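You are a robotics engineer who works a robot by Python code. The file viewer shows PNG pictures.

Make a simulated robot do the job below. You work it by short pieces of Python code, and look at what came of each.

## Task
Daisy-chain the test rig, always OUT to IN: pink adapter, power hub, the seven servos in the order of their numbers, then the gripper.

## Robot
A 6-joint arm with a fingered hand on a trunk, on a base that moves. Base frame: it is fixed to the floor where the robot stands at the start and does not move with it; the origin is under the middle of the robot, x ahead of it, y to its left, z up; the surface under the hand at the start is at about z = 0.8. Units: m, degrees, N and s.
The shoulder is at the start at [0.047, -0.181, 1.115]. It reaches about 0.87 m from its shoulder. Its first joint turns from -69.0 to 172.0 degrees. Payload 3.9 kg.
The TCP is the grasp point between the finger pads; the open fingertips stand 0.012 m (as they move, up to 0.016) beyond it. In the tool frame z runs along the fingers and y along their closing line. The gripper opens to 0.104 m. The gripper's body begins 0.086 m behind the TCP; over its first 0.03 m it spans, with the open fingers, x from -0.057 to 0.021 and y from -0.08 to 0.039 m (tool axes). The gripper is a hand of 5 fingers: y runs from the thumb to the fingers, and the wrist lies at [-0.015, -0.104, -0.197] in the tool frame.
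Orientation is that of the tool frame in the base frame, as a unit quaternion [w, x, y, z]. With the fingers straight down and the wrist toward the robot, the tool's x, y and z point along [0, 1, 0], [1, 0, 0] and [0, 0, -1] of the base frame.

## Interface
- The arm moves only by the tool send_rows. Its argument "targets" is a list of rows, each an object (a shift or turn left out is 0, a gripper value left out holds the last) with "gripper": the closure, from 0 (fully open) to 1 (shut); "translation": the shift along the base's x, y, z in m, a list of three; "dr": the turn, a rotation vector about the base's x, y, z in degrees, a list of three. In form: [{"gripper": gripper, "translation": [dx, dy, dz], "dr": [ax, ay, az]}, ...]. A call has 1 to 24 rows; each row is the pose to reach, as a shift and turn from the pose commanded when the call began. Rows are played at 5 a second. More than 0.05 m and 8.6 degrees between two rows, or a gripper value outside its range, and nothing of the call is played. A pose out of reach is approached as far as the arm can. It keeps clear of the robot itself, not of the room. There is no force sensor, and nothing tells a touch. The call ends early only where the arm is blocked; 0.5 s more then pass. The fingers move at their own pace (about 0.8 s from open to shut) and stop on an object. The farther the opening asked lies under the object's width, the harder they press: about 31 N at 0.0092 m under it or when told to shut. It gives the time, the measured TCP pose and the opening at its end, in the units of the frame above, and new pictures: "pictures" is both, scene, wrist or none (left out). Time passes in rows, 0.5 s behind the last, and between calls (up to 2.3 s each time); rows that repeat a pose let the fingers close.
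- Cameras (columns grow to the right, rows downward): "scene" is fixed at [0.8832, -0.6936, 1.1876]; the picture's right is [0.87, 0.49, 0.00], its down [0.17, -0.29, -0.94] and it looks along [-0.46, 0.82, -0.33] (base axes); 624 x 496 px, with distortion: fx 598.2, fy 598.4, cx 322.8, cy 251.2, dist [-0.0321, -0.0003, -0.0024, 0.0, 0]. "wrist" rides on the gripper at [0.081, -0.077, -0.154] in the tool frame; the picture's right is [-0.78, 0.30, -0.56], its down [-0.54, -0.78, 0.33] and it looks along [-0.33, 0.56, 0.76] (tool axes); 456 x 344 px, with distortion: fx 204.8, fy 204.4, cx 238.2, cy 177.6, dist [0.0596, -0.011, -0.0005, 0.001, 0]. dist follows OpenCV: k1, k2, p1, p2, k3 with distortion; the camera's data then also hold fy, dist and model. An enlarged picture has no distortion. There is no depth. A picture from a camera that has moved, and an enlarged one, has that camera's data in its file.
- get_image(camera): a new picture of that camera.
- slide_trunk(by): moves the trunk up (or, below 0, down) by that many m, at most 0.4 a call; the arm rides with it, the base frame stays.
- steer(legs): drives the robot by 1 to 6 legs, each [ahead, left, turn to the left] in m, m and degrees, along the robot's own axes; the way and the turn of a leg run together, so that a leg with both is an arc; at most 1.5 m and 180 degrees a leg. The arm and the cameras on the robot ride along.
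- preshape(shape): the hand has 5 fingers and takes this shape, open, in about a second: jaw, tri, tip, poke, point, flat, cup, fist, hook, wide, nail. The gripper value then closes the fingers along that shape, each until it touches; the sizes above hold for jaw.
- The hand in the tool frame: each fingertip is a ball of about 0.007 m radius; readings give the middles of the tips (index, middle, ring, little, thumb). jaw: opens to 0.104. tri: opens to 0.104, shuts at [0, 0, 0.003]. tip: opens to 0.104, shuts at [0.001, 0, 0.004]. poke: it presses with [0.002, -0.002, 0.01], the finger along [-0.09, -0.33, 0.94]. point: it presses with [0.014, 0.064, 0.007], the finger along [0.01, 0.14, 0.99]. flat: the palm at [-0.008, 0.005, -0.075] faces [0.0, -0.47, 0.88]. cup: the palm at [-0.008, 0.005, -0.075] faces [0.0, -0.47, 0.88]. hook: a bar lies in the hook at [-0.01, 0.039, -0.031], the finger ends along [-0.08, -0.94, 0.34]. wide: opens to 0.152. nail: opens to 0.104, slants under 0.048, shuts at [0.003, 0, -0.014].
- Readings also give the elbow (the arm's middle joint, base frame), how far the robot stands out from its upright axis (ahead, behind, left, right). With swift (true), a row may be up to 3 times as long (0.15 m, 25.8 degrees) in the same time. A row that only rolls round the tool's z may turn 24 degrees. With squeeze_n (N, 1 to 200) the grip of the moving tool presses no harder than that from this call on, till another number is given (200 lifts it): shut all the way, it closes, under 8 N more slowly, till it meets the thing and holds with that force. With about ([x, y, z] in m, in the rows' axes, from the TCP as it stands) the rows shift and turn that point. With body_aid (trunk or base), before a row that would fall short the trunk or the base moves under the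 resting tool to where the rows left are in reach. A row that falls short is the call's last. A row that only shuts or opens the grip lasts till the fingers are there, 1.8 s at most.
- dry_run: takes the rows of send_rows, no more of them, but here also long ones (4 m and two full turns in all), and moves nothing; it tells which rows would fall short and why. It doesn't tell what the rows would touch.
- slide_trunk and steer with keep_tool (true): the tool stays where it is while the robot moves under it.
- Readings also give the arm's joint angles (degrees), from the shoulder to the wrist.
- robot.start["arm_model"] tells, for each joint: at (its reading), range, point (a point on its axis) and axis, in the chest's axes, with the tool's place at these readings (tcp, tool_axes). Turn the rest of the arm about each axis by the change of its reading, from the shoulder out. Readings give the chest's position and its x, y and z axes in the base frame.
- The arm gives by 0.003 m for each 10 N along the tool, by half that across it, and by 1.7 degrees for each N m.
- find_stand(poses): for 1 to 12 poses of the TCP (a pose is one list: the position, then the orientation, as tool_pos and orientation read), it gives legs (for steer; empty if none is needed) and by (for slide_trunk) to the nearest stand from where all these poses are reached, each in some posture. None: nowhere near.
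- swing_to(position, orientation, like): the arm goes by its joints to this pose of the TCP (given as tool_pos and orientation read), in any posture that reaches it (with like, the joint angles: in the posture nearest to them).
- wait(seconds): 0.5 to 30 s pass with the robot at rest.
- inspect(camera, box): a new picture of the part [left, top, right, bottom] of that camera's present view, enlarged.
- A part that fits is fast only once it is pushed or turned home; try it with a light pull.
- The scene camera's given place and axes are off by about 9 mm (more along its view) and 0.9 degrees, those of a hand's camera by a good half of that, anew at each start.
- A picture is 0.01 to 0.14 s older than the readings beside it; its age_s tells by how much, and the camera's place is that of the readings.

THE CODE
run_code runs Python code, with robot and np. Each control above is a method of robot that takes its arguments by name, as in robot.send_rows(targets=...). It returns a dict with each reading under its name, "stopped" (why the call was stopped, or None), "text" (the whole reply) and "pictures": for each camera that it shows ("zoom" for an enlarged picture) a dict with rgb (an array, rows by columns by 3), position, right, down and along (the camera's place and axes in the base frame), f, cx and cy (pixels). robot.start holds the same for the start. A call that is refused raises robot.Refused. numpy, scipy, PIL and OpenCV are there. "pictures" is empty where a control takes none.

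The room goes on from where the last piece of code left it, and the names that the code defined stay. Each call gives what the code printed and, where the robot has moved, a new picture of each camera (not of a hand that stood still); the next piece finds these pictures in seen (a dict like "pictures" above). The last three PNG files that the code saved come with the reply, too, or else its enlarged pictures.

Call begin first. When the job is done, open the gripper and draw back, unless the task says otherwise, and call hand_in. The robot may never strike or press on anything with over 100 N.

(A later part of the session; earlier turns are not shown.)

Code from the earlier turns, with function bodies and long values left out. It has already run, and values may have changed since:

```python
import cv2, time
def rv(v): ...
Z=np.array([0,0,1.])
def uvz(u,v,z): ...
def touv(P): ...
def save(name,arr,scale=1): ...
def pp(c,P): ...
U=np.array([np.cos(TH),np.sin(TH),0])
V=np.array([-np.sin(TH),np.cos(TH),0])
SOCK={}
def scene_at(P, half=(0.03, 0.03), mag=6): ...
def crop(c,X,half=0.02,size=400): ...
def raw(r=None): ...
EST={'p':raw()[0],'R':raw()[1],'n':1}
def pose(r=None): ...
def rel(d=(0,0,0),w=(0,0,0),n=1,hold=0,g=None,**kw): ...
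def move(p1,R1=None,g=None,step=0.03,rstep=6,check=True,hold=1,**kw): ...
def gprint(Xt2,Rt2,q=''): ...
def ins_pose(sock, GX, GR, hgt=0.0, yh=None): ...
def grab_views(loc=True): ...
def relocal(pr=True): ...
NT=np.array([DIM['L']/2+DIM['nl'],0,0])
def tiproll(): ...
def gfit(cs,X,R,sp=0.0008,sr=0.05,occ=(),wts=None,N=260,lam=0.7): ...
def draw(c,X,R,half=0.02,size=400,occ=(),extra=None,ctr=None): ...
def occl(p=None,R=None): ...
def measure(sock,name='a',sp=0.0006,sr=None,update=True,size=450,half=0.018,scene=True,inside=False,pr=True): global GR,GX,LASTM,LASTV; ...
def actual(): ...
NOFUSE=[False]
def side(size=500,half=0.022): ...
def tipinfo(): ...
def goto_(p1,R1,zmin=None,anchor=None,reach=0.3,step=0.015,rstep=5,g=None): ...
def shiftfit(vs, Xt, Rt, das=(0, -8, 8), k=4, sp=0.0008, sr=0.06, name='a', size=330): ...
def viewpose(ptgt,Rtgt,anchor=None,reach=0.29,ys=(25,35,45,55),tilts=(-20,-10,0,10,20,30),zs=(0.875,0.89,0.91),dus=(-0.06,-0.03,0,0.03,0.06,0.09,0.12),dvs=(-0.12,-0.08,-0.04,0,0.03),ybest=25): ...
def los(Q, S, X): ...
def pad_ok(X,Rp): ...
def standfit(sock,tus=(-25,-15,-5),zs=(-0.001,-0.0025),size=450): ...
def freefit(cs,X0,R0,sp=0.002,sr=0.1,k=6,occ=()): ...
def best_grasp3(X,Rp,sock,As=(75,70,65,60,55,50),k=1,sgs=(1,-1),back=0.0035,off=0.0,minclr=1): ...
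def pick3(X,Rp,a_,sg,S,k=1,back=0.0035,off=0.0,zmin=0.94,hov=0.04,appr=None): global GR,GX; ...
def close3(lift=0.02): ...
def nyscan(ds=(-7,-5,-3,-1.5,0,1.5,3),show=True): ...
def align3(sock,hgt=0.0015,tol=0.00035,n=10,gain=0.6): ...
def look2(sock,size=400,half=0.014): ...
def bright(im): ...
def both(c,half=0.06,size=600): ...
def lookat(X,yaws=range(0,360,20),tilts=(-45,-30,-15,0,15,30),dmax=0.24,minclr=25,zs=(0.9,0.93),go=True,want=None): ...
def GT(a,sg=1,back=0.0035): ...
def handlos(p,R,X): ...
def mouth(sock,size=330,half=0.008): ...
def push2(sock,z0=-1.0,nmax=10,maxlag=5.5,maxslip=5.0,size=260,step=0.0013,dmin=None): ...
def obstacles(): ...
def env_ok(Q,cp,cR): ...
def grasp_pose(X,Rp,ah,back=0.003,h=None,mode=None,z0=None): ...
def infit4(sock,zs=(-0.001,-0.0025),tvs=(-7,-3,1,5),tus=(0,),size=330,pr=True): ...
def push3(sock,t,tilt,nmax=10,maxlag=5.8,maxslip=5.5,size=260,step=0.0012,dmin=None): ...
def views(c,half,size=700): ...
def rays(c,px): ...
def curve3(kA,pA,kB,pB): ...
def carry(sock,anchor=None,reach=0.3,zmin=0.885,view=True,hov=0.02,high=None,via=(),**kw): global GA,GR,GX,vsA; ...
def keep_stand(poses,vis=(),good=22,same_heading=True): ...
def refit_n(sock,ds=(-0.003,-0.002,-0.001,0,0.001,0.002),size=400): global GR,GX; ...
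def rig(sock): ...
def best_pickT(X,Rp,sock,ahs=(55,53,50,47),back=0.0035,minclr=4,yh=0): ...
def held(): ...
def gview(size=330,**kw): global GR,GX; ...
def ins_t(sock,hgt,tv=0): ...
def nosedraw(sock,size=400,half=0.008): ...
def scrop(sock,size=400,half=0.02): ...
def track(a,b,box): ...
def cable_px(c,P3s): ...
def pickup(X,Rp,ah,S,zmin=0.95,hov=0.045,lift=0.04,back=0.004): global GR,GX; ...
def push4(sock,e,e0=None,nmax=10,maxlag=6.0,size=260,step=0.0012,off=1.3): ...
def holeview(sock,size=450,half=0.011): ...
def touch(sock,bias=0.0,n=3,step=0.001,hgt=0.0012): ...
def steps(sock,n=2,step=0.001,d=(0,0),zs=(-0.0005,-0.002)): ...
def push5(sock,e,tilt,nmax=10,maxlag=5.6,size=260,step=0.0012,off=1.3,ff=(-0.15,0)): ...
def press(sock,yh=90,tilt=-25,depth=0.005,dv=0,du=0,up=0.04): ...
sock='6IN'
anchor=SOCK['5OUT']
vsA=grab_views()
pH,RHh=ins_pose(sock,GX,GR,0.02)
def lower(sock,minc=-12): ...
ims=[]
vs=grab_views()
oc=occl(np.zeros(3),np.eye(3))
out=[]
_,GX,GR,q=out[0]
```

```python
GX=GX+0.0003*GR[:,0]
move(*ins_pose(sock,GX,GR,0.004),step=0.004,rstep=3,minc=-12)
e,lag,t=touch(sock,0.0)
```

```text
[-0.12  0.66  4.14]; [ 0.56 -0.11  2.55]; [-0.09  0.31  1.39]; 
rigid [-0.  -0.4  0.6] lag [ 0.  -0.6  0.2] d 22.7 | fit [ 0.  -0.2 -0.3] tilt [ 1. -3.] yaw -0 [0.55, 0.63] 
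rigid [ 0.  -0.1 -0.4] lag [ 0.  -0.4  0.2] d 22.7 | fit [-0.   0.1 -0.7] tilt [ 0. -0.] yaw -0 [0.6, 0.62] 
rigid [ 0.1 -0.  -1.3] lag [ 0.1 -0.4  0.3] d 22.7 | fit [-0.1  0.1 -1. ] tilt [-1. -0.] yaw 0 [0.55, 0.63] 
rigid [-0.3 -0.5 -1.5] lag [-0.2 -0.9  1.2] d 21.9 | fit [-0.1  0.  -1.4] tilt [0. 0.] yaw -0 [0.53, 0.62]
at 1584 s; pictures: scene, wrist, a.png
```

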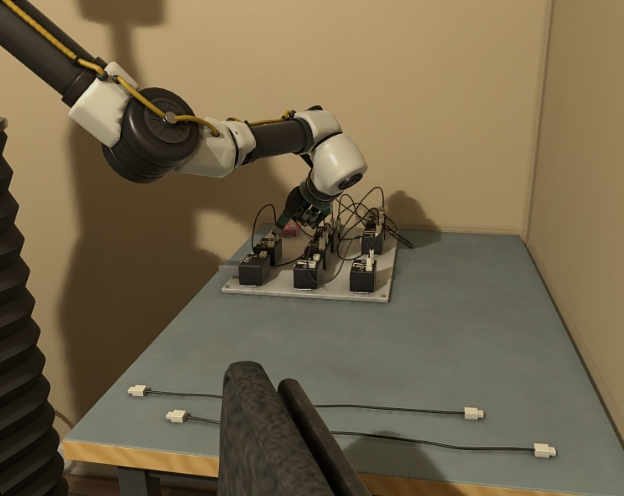

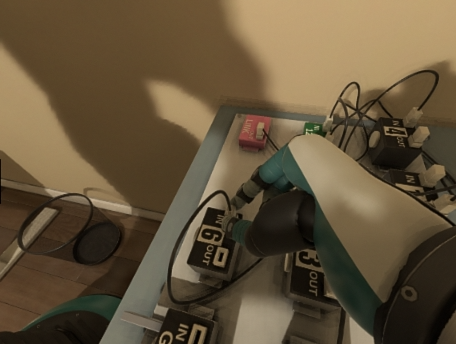

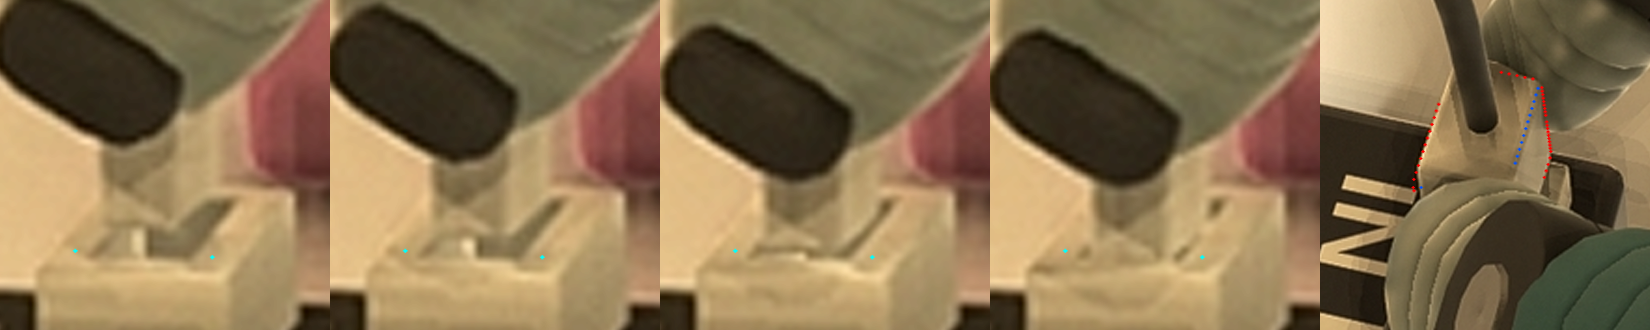

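```python
ims=[]
rel(uvz(0.0004,0,0.0002),n=2,hold=1); ims.append(mouth(sock)); rig(sock)
for k in range(3):
    rel(-0.0007*Z,n=2,hold=1); ims.append(mouth(sock)); rig(sock)
im,e,lag,t,tilt,dd=infit4(sock,zs=(-0.0005,-0.0015),tvs=(-3,0,3),size=330)
save('a',np.hstack(ims+[im[330:]]))
```

```text
rigid [ 0.4 -0.2 -1.7] lag [ 0.1 -0.6  0.7] idx [2.0, 10.9, 4.4] th [0.3, -10.9, 3.2] d 21.9 w 2.2 raw [-0.1  0.5 -0.5]
rigid [ 0.4 -0.3 -2. ] lag [ 0.  -0.8  1.1] idx [2.0, 10.9, 4.4] th [0.3, -10.9, 3.2] d 21.9 w 2.1 raw [-0.1  0.5 -0.5]
rigid [ 1.  -0.3 -2.4] lag [ 0.7 -0.7  1.4] idx [2.0, 10.9, 4.4] th [0.3, -10.9, 3.2] d 21.9 w 3.2 raw [-0.1 -1.6 -0.9]
rigid [ 1.1 -0.3 -2.6] lag [ 0.7 -0.8  1.9] idx [2.0, 10.9, 4.4] th [0.3, -10.9, 3.2] d 21.9 w 3.2 raw [-0.2 -1.5 -0.9]
rigid [ 1.1 -0.3 -2.6] lag [ 0.7 -0.8  1.9] d 21.9 | fit [ 0.1 -0.2 -0.4] tilt [-4. -1.] yaw -0 [0.51, 0.64]
at 1587 s; pictures: scene, wrist, a.png
```

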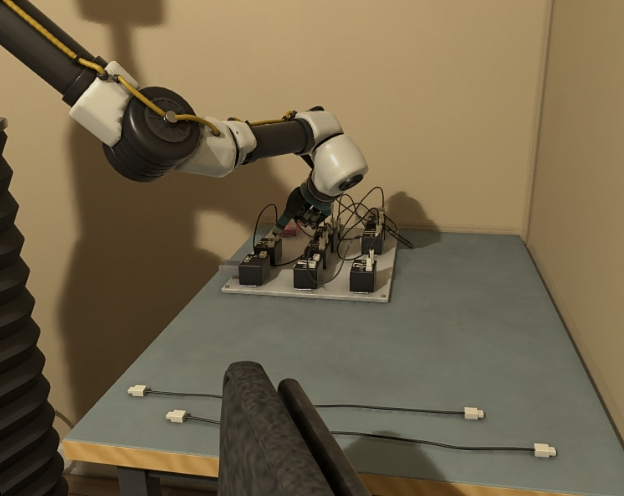

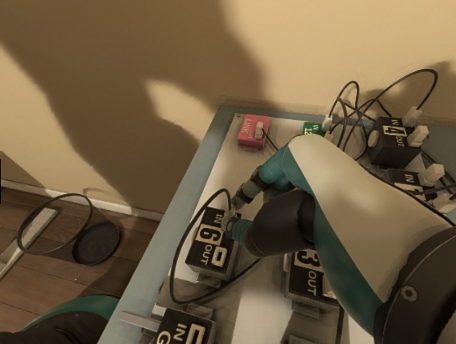

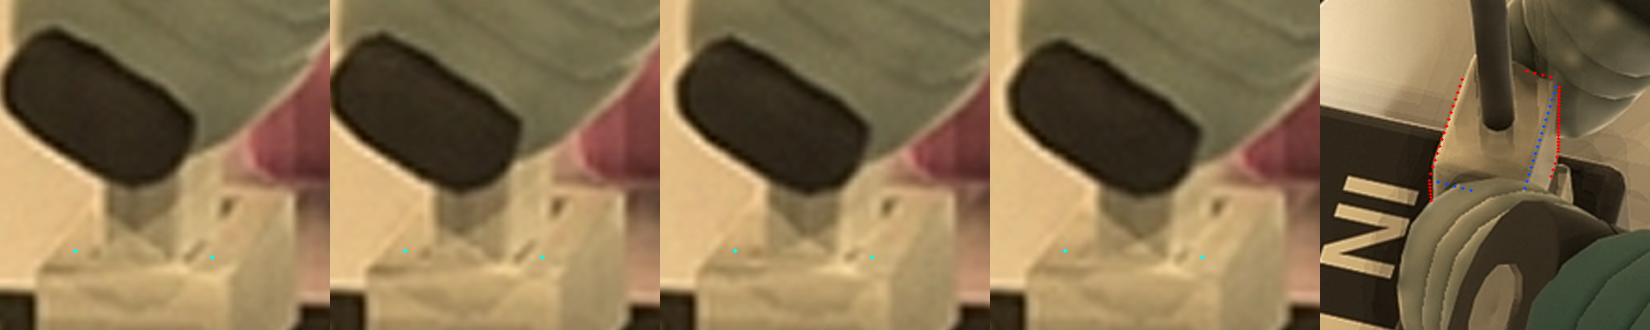

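```python
e,lag,home,tilt=push5(sock,e,tilt,nmax=5,maxlag=4.5); save('b',mouth(sock,500))
```

```text
rigid [ 0.5 -0.2 -2.7] lag [ 0.8 -0.5  3. ] d 21.9 | fit [-0.  -0.2 -0.2] tilt [-3. -1.] yaw 0 [0.57, 0.62] 
rigid [ 0.1 -0.  -3.2] lag [ 1.  -0.3  3.7] d 21.9 | fit [-0.1 -0.5 -0.5] tilt [-2. -4.] yaw 0 [0.58, 0.57] 
rigid [ 0.3  0.  -3.6] lag [1.6 0.3 4.5] d 20.7 | fit [-0.2 -0.2 -0.5] tilt [-3. -3.] yaw 1 [0.59, 0.61] 
click False home 0
at 1589 s; pictures: scene, wrist, a.png, b.png
```

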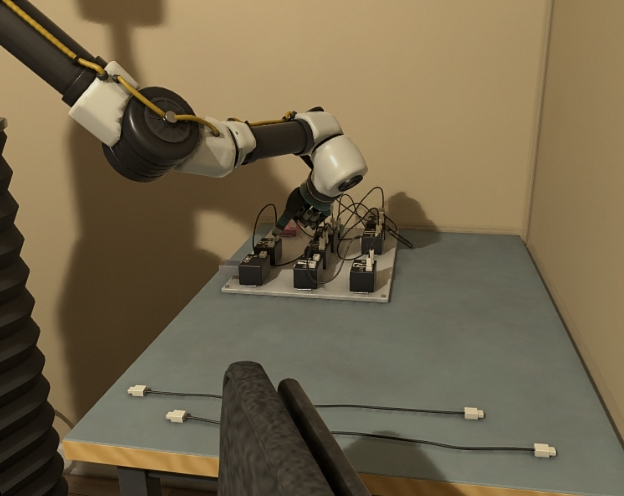

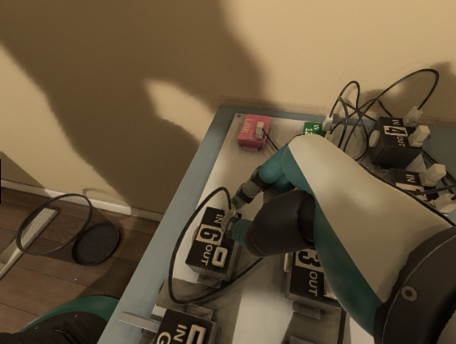

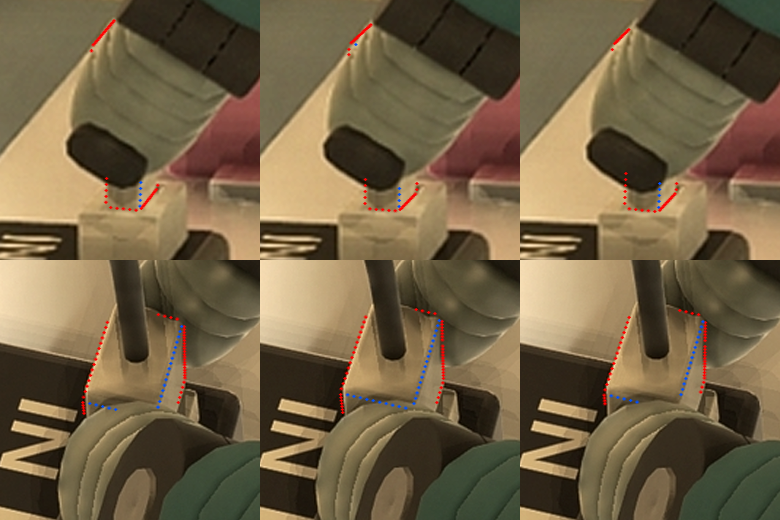

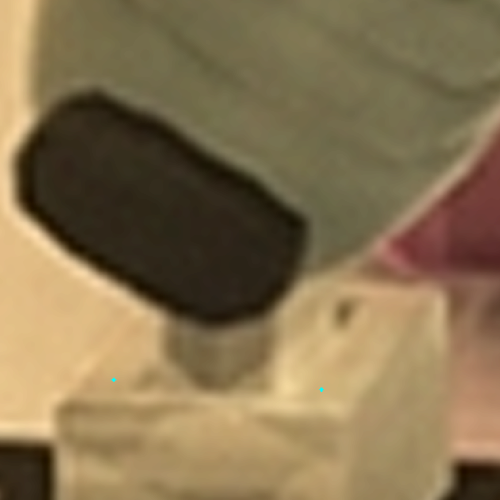

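```python
ims=[]
for k in range(2):
    rel(uvz(-0.0007,-0.0003,0),n=2,hold=2); im,e,lag,t,tilt,dd=infit4(sock,zs=(-0.0005,-0.0015,-0.0025),tvs=(-3,0,3),size=330,pr=2); ims+=[im]
save('a',np.hstack(ims+[np.vstack([mouth(sock),side(330)])]))
```

```text
rigid [ 0.2  0.2 -3.7] lag [2.2 0.8 4.4] d 22.6 | fit [-0.1 -0.4 -0.5] tilt [-3. -4.] yaw 1 [0.56, 0.6] [(20, -4, np.float64(-0.5)), (20, -2, np.float64(-0.3)), (17, -3, np.float64(-1.3))]
rigid [-0.6  0.1 -3.8] lag [2.1 1.  4.3] d 21.8 | fit [-0.2 -0.3 -0.6] tilt [-2. -3.] yaw 1 [0.57, 0.61] [(19, -3, np.float64(-0.6)), (18, -1, np.float64(-0.3)), (18, 2, np.float64(-0.1))]
at 1591 s; pictures: scene, wrist, a.png
```

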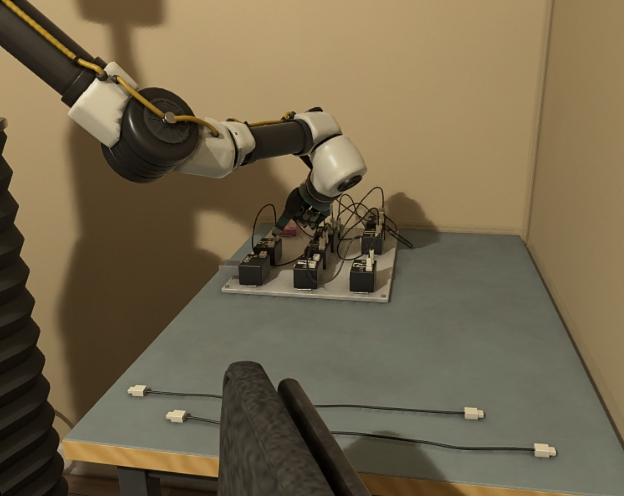

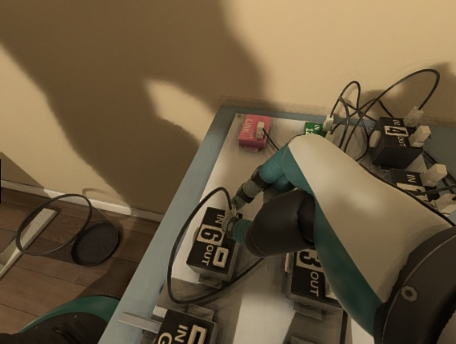

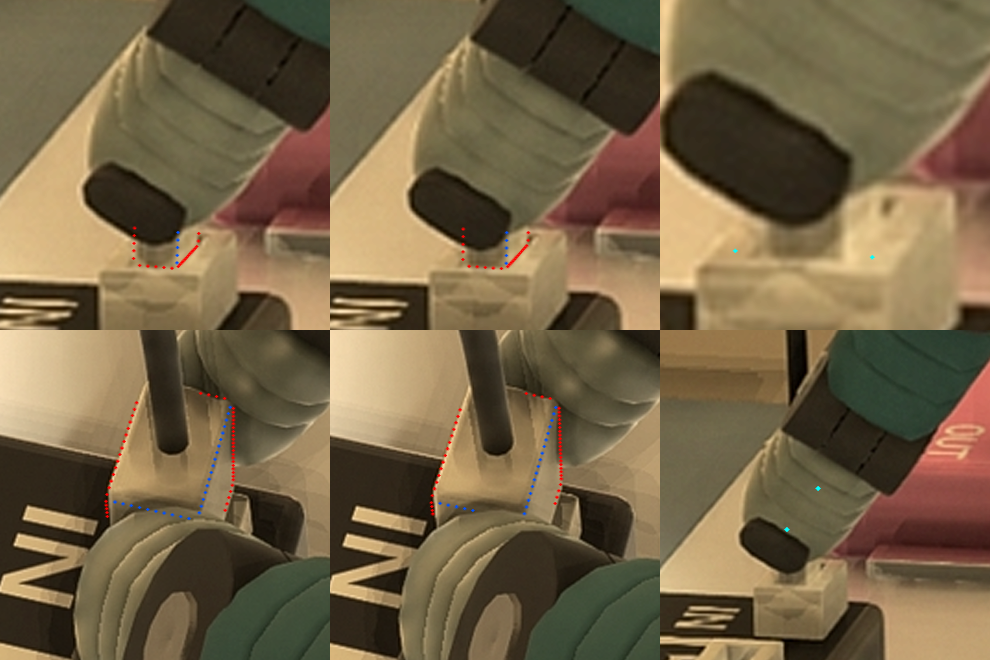

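```python
rel(uvz(0.0015,0.0007,0.0038),n=3,hold=1); rig(sock); ims=[mouth(sock)]
for k in range(3):
    rel(0.001*Z,n=2,hold=1); ims.append(mouth(sock)); rig(sock)
save('b',np.hstack(ims))
save('a',np.hstack([holeview('6OUT',600),holeview('6IN',600)]))
```

```text
rigid [-0.3  0.1 -2.6] lag [0.9 0.3 1.7] idx [2.0, 10.9, 4.4] th [0.8, -10.8, 2.4] d 21.8 w 3.6 raw [-0.3 -0.4 -0.8]
rigid [-0.8 -0.3 -2. ] lag [ 0.4 -0.1  1.4] idx [2.0, 10.9, 4.4] th [-1.0, -11.2, 3.0] d 22.3 w 3.4 raw [ 0.1 -0.8  0.3]
rigid [-1.1 -1.  -1.6] lag [ 0.1 -0.8  0.8] idx [2.0, 10.9, 4.4] th [-1.0, -11.2, 3.0] d 22.3 w 3.4 raw [-0.5 -1.1 -0.2]
rigid [-0.7 -1.  -1.4] lag [ 0.5 -0.8 -0. ] idx [2.0, 10.9, 4.4] th [-0.1, -11.7, 3.2] d 22.7 w 3.1 raw [-0.5 -1.1 -0.2]
at 1595 s; pictures: scene, wrist, b.png, a.png
```

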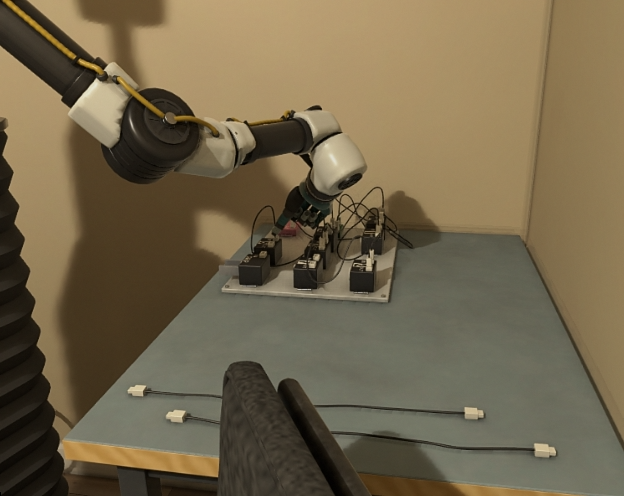

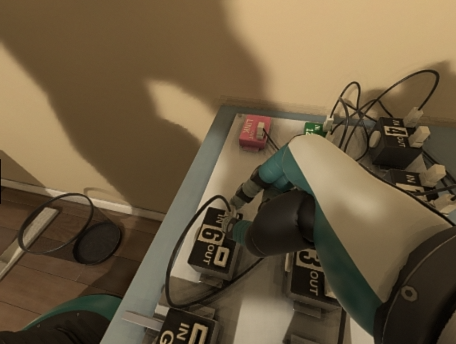

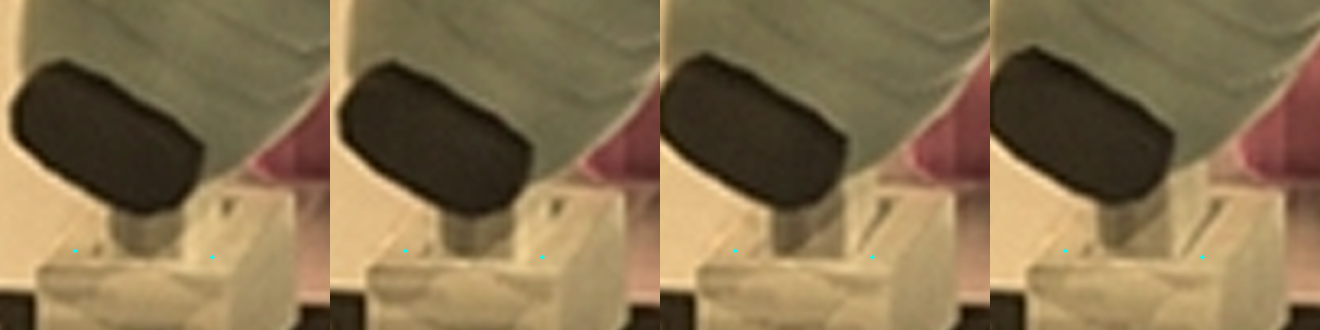

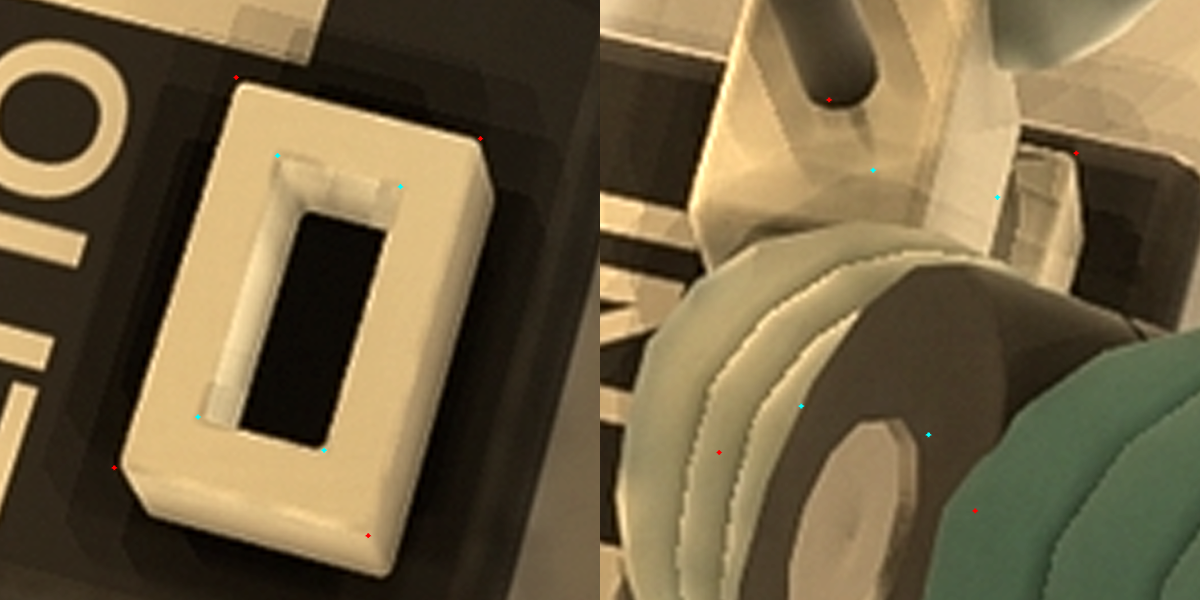

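```python
rel(0.012*Z,n=4,hold=1); NOFUSE[0]=False; EST.update(p=raw()[0],R=raw()[1],n=1); relocal(); print(tipinfo()); vsC=grab_views()
p,R=pose(); move(p+0.03*Z,R,step=0.015,minc=-12)
Pv,Rv=viewpose(pH,RHh,anchor,0.31,ys=(25,35),zs=(0.91,0.925),tilts=(10,20,30),dus=(0,0.02,0.04),dvs=(-0.08,-0.06,-0.04),ybest=25)
goto_(Pv,Rv,zmin=0.905,anchor=anchor,reach=0.3); print(tipinfo()); relocal(); vsD=grab_views()
GX,GR=shiftfit(vsC+vsD,GX-0.0015*GR[:,0],GR,name='a',size=400); print(tiproll())
```

```text
reloc [-1.9 -0.4 -0.5] 11 0.08
idx [2.0, 10.9, 4.4] th [-0.1, -11.7, 3.2] d 22.7 w 4.4
reloc [-0.  0. -0.] 11 0.12
view [ 0.353 -0.008  0.91 ] (35, 10) 31
idx [2.0, 10.9, 4.4] th [-0.1, -11.7, 3.2] d 22.7 w 5.2
reloc [ 0.5 -0.3 -0.5] 12 0.27
reloc [ 0.  0. -0.] 15 0.24
in hand [ 1.3 -1.4  7.8] W a 51.2 n.y 1.2 roll 3.2 pinch in plug [-2.9  1.3  3.3] [(0.51, 29), (0.52, 42), (0.68, 96), (0.6, 42)]
in hand [ 1.3 -1.4  7.8] W a 50.4 n.y 1.3 roll 4.1 pinch in plug [-2.9  1.3  3.3] [(0.53, 28), (0.53, 41), (0.68, 96), (0.61, 41)]
tips d 22.7 roll 6.0 ny -0.3
at 1601 s; pictures: scene, wrist, a.png
```

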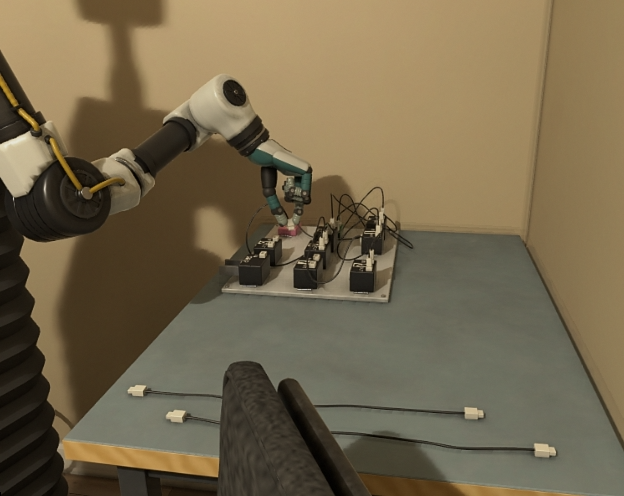

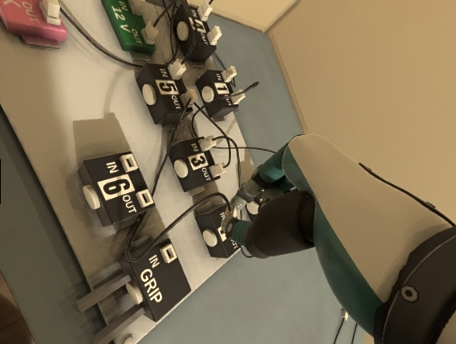

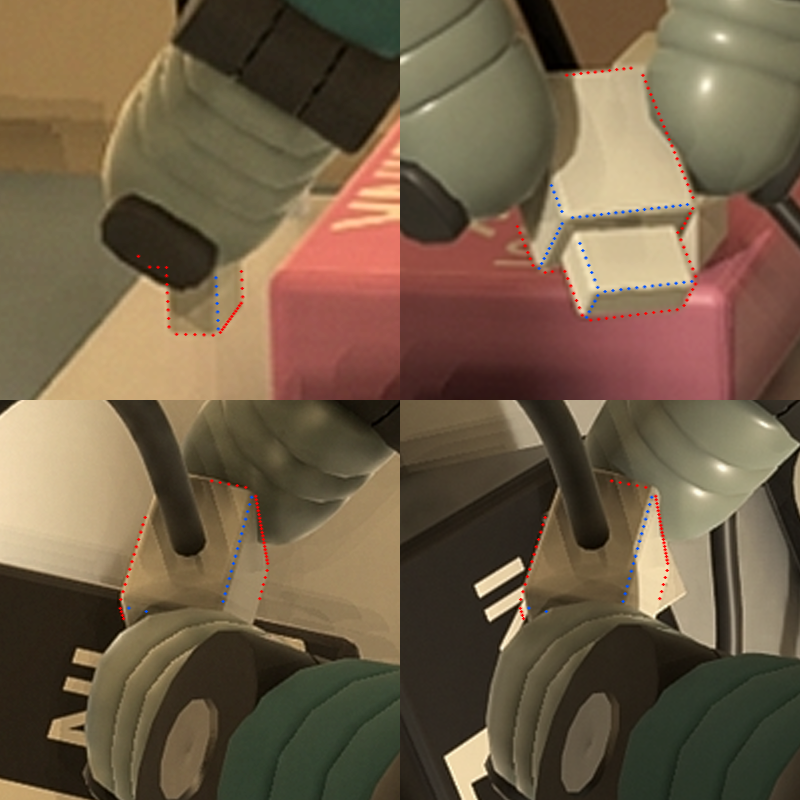

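```python
oc=occl(np.zeros(3),np.eye(3))
for nm,v_ in (('sceneD',[vsD[0]]),('wristD',[vsD[1]]),('wristC',[vsC[1]]),('sceneA',[vsA[0]])):
    row=[]
    for dr in (-4,-2,0,2,4):
        R1=GR@rv(np.radians([dr,0,0])); X1,R2,q=gfit(v_,GX,R1,0.0004,np.array([0.001,0.01,0.01]),oc,N=150); row.append('%d:%.3f'%(dr,q[0][0]))
    print(nm,row)
gprint(GX,GR@rv(np.radians([2,0,0])))
```

```text
sceneD ['-4:0.690', '-2:0.690', '0:0.680', '2:0.680', '4:0.680']
wristD ['-4:0.590', '-2:0.630', '0:0.630', '2:0.600', '4:0.560']
wristC ['-4:0.490', '-2:0.530', '0:0.540', '2:0.520', '4:0.470']
sceneA ['-4:0.350', '-2:0.350', '0:0.360', '2:0.360', '4:0.350']
in hand [ 1.3 -1.4  7.8] W a 50.4 n.y 1.3 roll 2.1 pinch in plug [-2.9  1.4  3.2]
at 1601 s; pictures: none, as the robot has not moved
```

```python
GR=GR@rv(np.radians([-0.9,0,0])); gprint(GX,GR)
def lower(sock,minc=-12,sr0=0.003):
    move(*ins_pose(sock,GX,GR,0.02),step=0.01,minc=minc); relocal(); print(tipinfo())
    move(*ins_pose(sock,GX,GR,0.008),step=0.005,minc=minc); measure(sock,sp=0.0004,sr=(sr0,0.03,0.008),size=330,half=0.016,name=None); gprint(GX,GR)
    move(*ins_pose(sock,GX,GR,0.004),step=0.004,rstep=3,minc=minc); measure(sock,sp=0.0003,sr=(sr0,0.02,0.005),size=450,half=0.012,name=None); gprint(GX,GR)
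    save('a',np.hstack([LASTM,mouth(sock,450)]))
pH,RHh=ins_pose(sock,GX,GR,0.02); goto_(np.r_[pH[:2],0.925],RHh,zmin=0.905,anchor=anchor); lower(sock)
```

```text
in hand [ 1.3 -1.4  7.8] W a 50.4 n.y 1.3 roll 5.0 pinch in plug [-2.9  1.2  3.3] 
reloc [-0.3  0.1 -0.2] 12 0.13
idx [2.0, 10.9, 4.4] th [-0.1, -11.7, 3.2] d 22.7 w 5.5
tip-sock [0.56 0.51 7.1 ] tilt [ 0.3 -0.3] yaw 0.1 [(0.55, 27), (0.57, 41)] loc 9 | vs rigid [ 0.4  0.  -0.1] tips d 22.7 roll 6.0 ny -0.3
in hand [ 0.9 -1.4  7.7] W a 50.0 n.y 1.3 roll 5.0 pinch in plug [-3.   1.2  3. ] 
tip-sock [-0.38 -0.35  5.24] tilt [-0.3  0.1] yaw 0.1 [(0.39, 24), (0.58, 44)] loc 9 | vs rigid [-0.4  0.1  0.4] tips d 23.1 roll 4.5 ny -0.5
in hand [ 1.4 -1.3  7.6] W a 50.1 n.y 1.3 roll 5.0 pinch in plug [-2.7  1.1  3.3]
at 1609 s; pictures: scene, wrist, a.png
```

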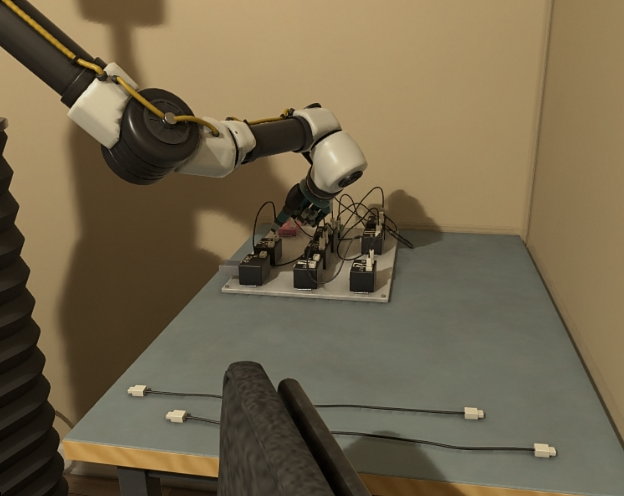

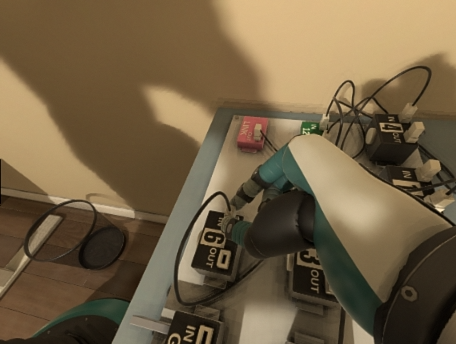

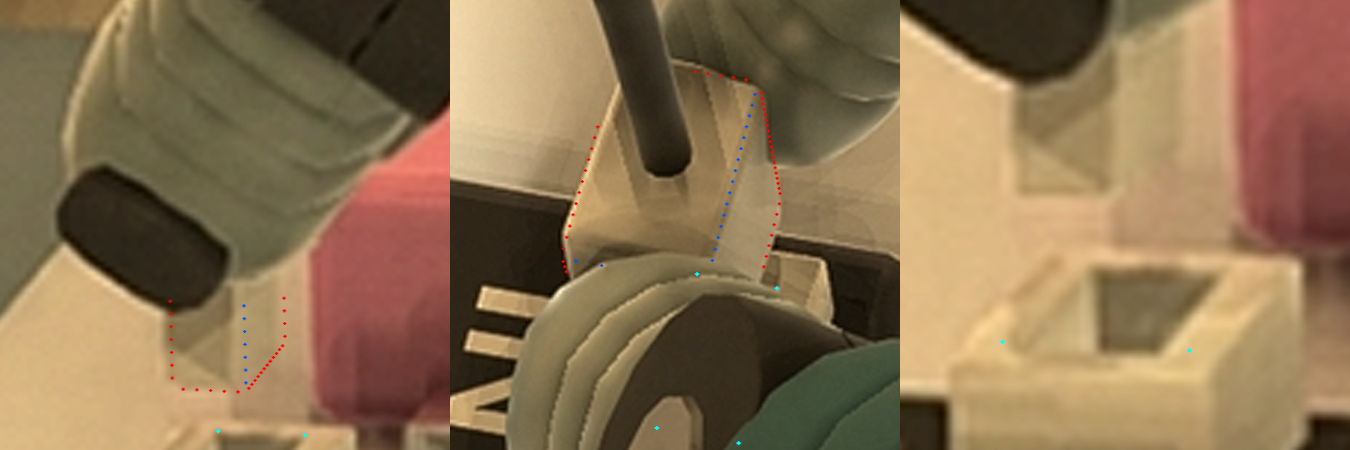

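```python
def nose_edges(sock,upd_=True,size=480,half=0.008):
    global GX
    p,R=actual(); X0,R0=p+R@GX,R@GR; tip=X0+R0@NT; c=SOCK[sock]+0.003*Z; s=scene_at([c],(0.015,0.015)); k=crop(s,c,half,size); sc=size/(2*half)/1000
    P=np.array([tip+a*0.0021*R0[:,2]+b*0.00445*R0[:,1] for a in(-1,1) for b in(-1,1)]); q=pp(k,P); i=q[:,0].argmin(); xl=q[i,0]+0.085*sc; j=np.argsort(-q[:,1])[:2]; xb,yb=q[j].mean(0); yb-=0.1*sc
    g=cv2.GaussianBlur(k['rgb'].astype(float).mean(2),(0,0),1.5); 
    pr=g[int(yb-2.6*sc):int(yb-1.0*sc)].mean(0); d=np.gradient(pr); a=int(xl-1.2*sc); x=a+d[a:int(xl+1.2*sc)].argmin()
    pc=g[:,int(x+0.6*sc):int(x+2.6*sc)].mean(1); d2=np.gradient(pc); a=int(yb-1.0*sc); y=a+np.abs(d2[a:int(yb+1.0*sc)]).argmax()
    dx,dy=(x-xl)/sc,(y-yb)/sc; print('nose dx %.2f dy %.2f'%(dx,dy),'rigid',(touv(tip-SOCK[sock])*1000).round(2))
    im=np.clip(k['rgb'].astype(float)*225/np.percentile(k['rgb'],98),0,255).astype(np.uint8).copy(); cv2.line(im,(int(x),int(y-3*sc)),(int(x),int(y+10)),(0,255,0),1); cv2.line(im,(int(x-10),int(y)),(int(x+4*sc),int(y)),(0,255,0),1)
    for u_,v_ in q: cv2.circle(im,(int(u_),int(v_)),2,(255,0,0),-1)
    return dx,dy,im,R
ims=[]; D=[]
for k in range(2):
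    dx,dy,im,R=nose_edges(sock); ims.append(im); D.append((dx,dy)); 
    if k==0: rel(uvz(0.0007,0.0003,-0.0012),n=2,hold=1)
save('a',np.hstack(ims))
```

```text
nose dx -0.47 dy -0.22 rigid [-0.37 -0.36  5.25]
nose dx -0.35 dy -0.04 rigid [0.1  0.31 4.34]
at 1609 s; pictures: scene, wrist, a.png
```

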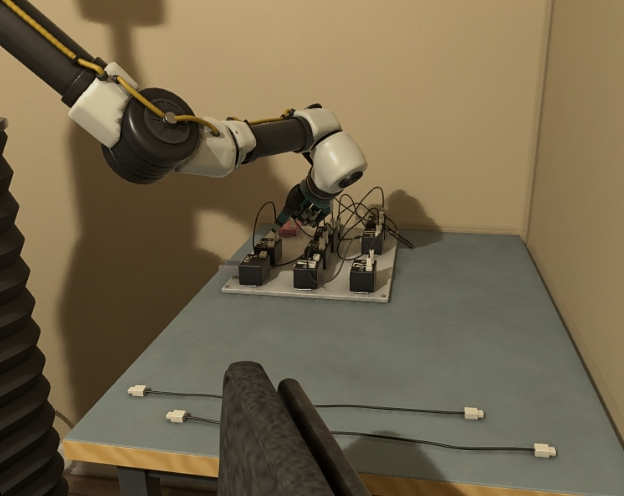

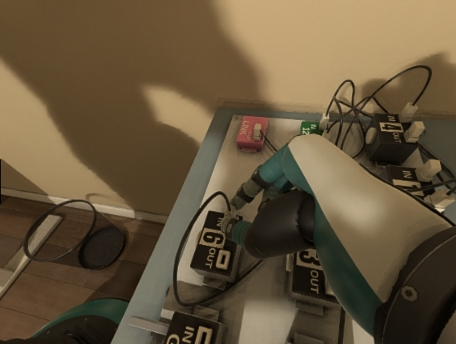

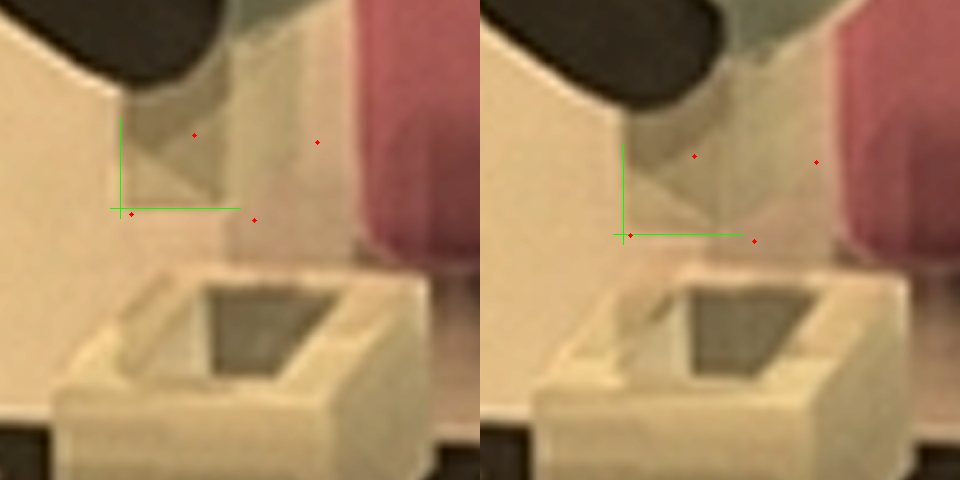

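```python
GX=GX+R.T@(-0.0004*U+0.0001*Z)
e,lag,t=touch(sock,0.0)
```

```text
[-0.3   0.31  4.44]; [-0.91 -0.38  2.27]; [-0.44  0.29  2.28]; [-0.6   0.26  1.37]; [-0.22 -0.11  1.28]; 
rigid [0.3 0.3 0.5] lag [0.4 0.4 0.2] d 23.2 | fit [-0.1  0.2 -0.7] tilt [-3. -1.] yaw -1 [0.58, 0.63] 
rigid [ 1.2  0.3 -0.7] lag [ 1.5  0.5 -0. ] d 23.2 | fit [-0.1  0.3 -1.1] tilt [ 1. -2.] yaw 0 [0.57, 0.37] 
rigid [ 0.8 -0.1 -1. ] lag [1.4 0.2 0.8] d 23.2 | fit [-0.1 -0.1 -1.4] tilt [-5. -3.] yaw -1 [0.5, 0.65] 
rigid [ 0.4  0.4 -1.4] lag [1.4 0.7 1.4] d 20.7 | fit [ 0.1 -0.1 -0.2] tilt [-4. -0.] yaw -1 [0.5, 0.65]
at 1615 s; pictures: scene, wrist, a.png
```

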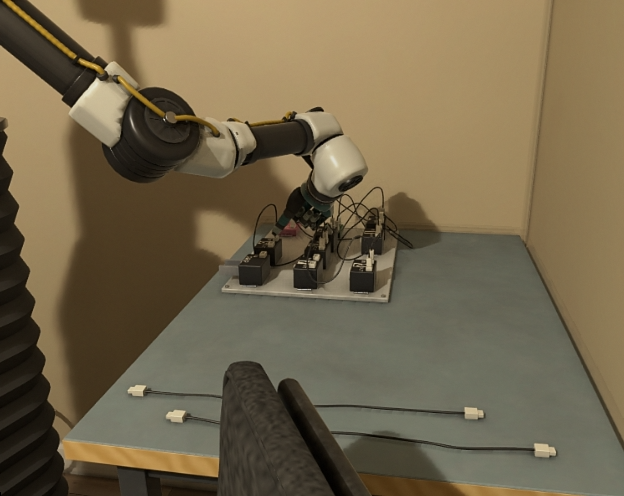

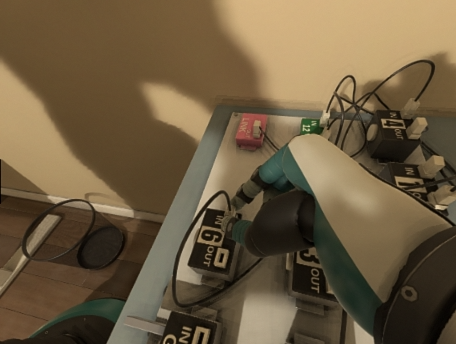

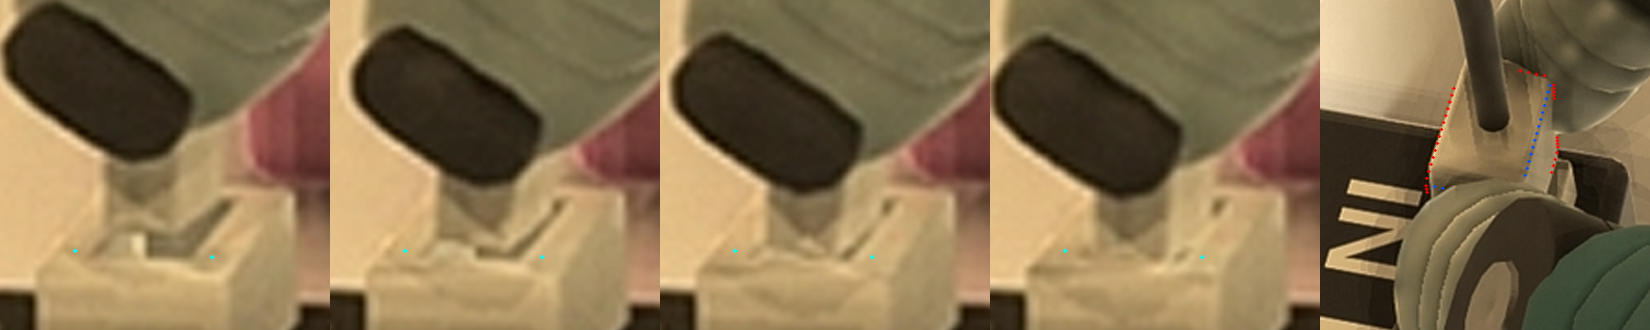

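```python
ims=[]
for d in ((-0.7,-0.3,0),(-0.4,-0.2,-0.7),(-0.1,0,-0.8),(-0.1,0,-0.8)):
    rel(uvz(*d)/1000,n=2,hold=1); im,e,lag,t,tilt,dd=infit4(sock,zs=(-0.0005,-0.002),tvs=(-3,0,3),size=330); ims.append(np.vstack([mouth(sock),im[330:]]))
save('a',np.hstack(ims))
```

```text
rigid [ 0.3  0.3 -1.6] lag [2.1 0.8 1.1] d 22.4 | fit [-0.1 -0.1 -2.2] tilt [-2. -3.] yaw -1 [0.49, 0.63] 
rigid [-0.3  0.2 -1.6] lag [1.8 0.9 1.8] d 22.4 | fit [ 0.1 -0.2 -0.4] tilt [-1. -1.] yaw -1 [0.5, 0.61] 
rigid [-0.7  0.2 -1.9] lag [1.5 1.  2.3] d 22.4 | fit [ 0.  -0.5 -0.5] tilt [ 0. -3.] yaw -0 [0.54, 0.59] 
rigid [-0.3  0.3 -2.7] lag [2.  1.1 2.3] d 22.4 | fit [ 0.  -0.4 -0.5] tilt [-2. -4.] yaw 0 [0.58, 0.59]
at 1618 s; pictures: scene, wrist, a.png
```

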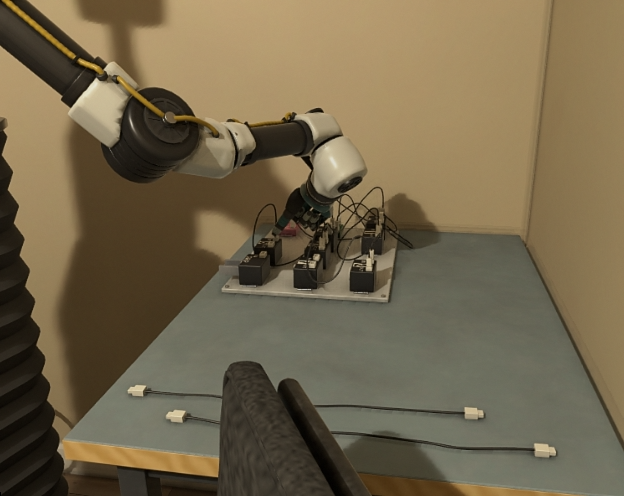

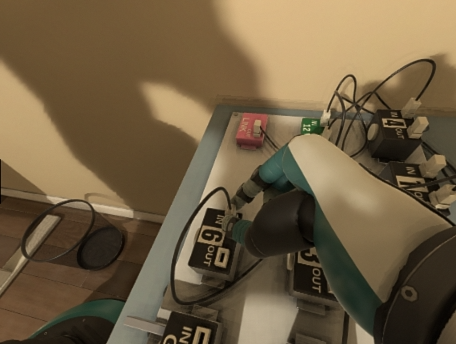

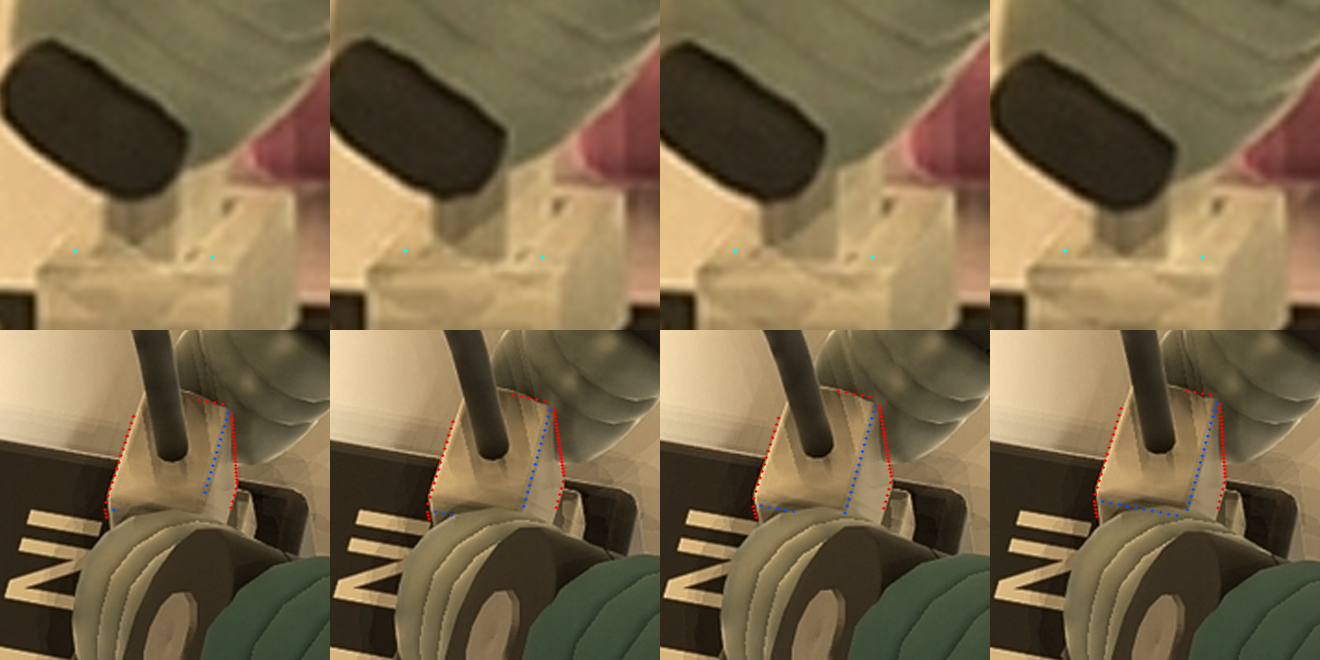

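```python
ims=[]
for d in ((1.0,0.6,1.6),(0.3,0.9,0.3),(0,0.7,0),(0,0.3,-0.8),(0,-0.3,-0.8)):
    rel(uvz(*d)/1000,n=2,hold=1); im,e,lag,t,tilt,dd=infit4(sock,zs=(-0.0005,-0.002),tvs=(-3,0,3),size=330); ims.append(np.vstack([mouth(sock),im[330:]]))
save('a',np.hstack(ims))
```

```text
rigid [-0.3  0.3 -2. ] lag [1.1 0.4 1.4] d 22.6 | fit [ 0.1 -0.2 -0.4] tilt [-2. -0.] yaw -0 [0.55, 0.6] 
rigid [-0.4  0.4 -1.9] lag [ 0.7 -0.3  1.3] d 22.6 | fit [-0.  -0.4 -0.5] tilt [-2. -3.] yaw 0 [0.56, 0.6] 
rigid [ 0.1  0.6 -2. ] lag [ 1.2 -0.8  1.1] d 22.6 | fit [ 0.1 -0.2 -0.5] tilt [-4. -3.] yaw 0 [0.56, 0.61] 
rigid [ 0.3  1.1 -2.4] lag [ 1.3 -0.6  1.5] d 22.6 | fit [ 0.1 -0.1 -0.5] tilt [-5. -3.] yaw 1 [0.59, 0.62] 
rigid [ 0.3  1.1 -2.5] lag [ 1.3 -0.3  2.2] d 22.6 | fit [ 0.  -0.1 -0.5] tilt [-5. -3.] yaw 1 [0.61, 0.63]
at 1622 s; pictures: scene, wrist, a.png
```

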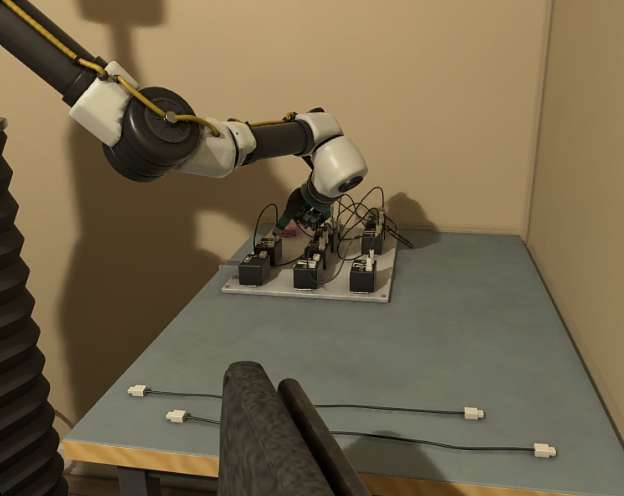

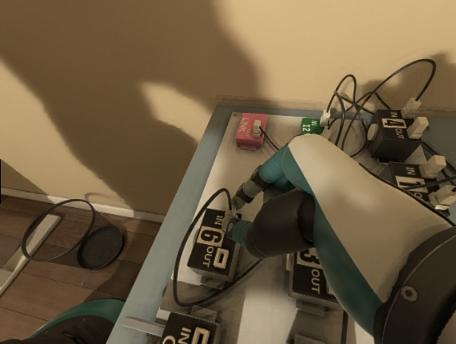

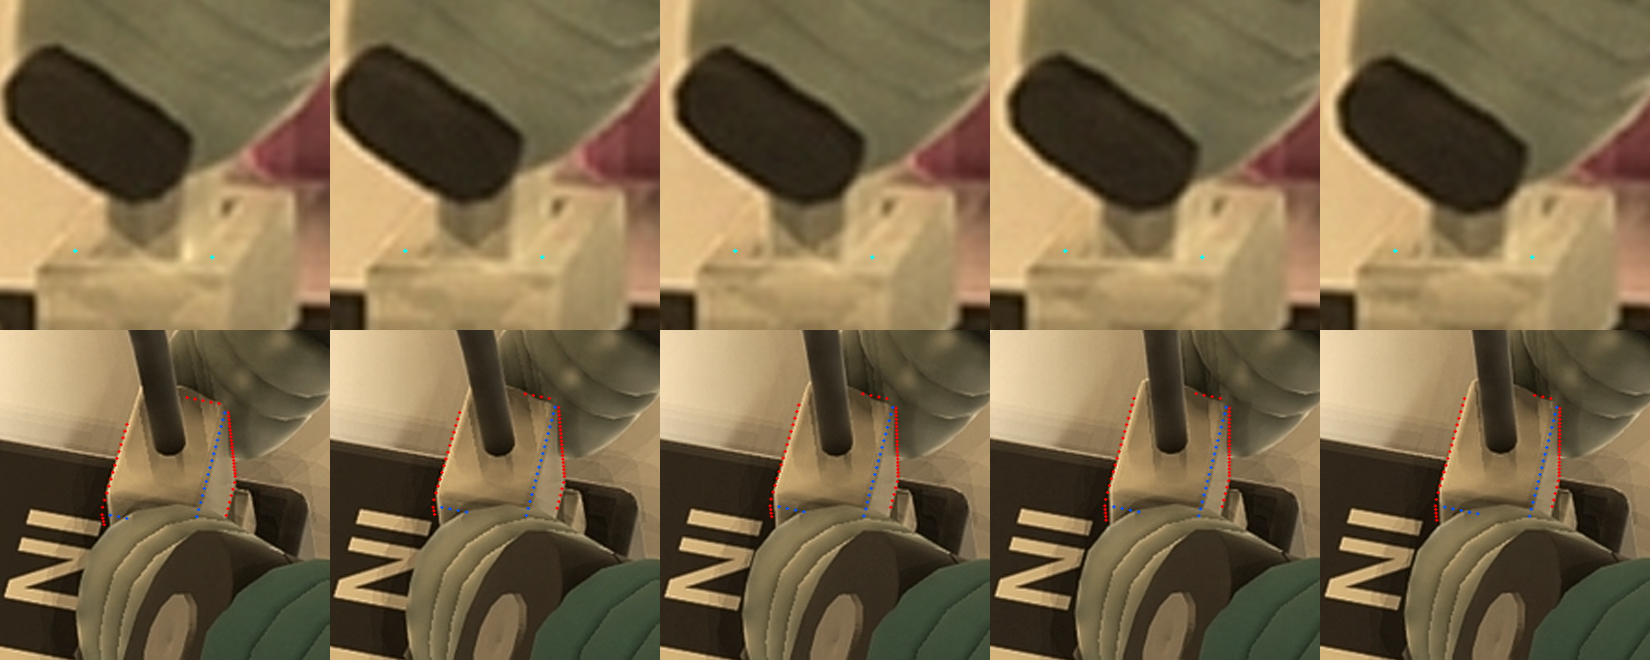

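```python
ims=[]
for d in ((-0.7,-0.9,0),(-0.7,-0.7,0)):
    rel(uvz(*d)/1000,n=2,hold=1); im,e,lag,t,tilt,dd=infit4(sock,zs=(-0.0005,-0.002),tvs=(-3,0,3),size=330)
e,lag,home,tilt=push5(sock,e,tilt,nmax=5,maxlag=5.4,step=0.001); save('b',mouth(sock,500))
```

```text
rigid [-0.1  0.9 -2.7] lag [1.6 0.4 2. ] d 21.8 | fit [ 0.1 -0.1 -0.5] tilt [-3. -3.] yaw 0 [0.56, 0.62] 
rigid [-0.1  0.9 -2.8] lag [2.3 1.1 1.9] d 21.8 | fit [ 0.  -0.1 -0.5] tilt [-3. -3.] yaw 0 [0.56, 0.62] 
rigid [-0.6  1.  -3.2] lag [2.3 1.5 2.5] d 21.8 | fit [-0.  -0.3 -0.6] tilt [-1. -4.] yaw 0 [0.56, 0.59] 
rigid [-0.7  0.8 -3.6] lag [2.5 1.9 3.1] d 21.8 | fit [ 0.1 -0.2 -0.6] tilt [-0. -5.] yaw -0 [0.57, 0.61] 
rigid [-0.7  0.6 -3.6] lag [2.7 2.3 4.1] d 21.8 | fit [ 0.1 -0.2 -0.6] tilt [-0. -5.] yaw -0 [0.59, 0.6] 
rigid [-0.7  0.4 -4.2] lag [2.8 2.8 4.5] d 21.5 | fit [ 0.1 -0.1 -1.5] tilt [ 1. -3.] yaw -0 [0.5, 0.56] 
rigid [-0.2  0.2 -4.5] lag [3.5 2.9 5.2] d 21.5 | fit [ 0.3  0.  -1.1] tilt [-1. -5.] yaw -1 [0.45, 0.6] 
click False home 0
at 1627 s; pictures: scene, wrist, a.png, b.png
```

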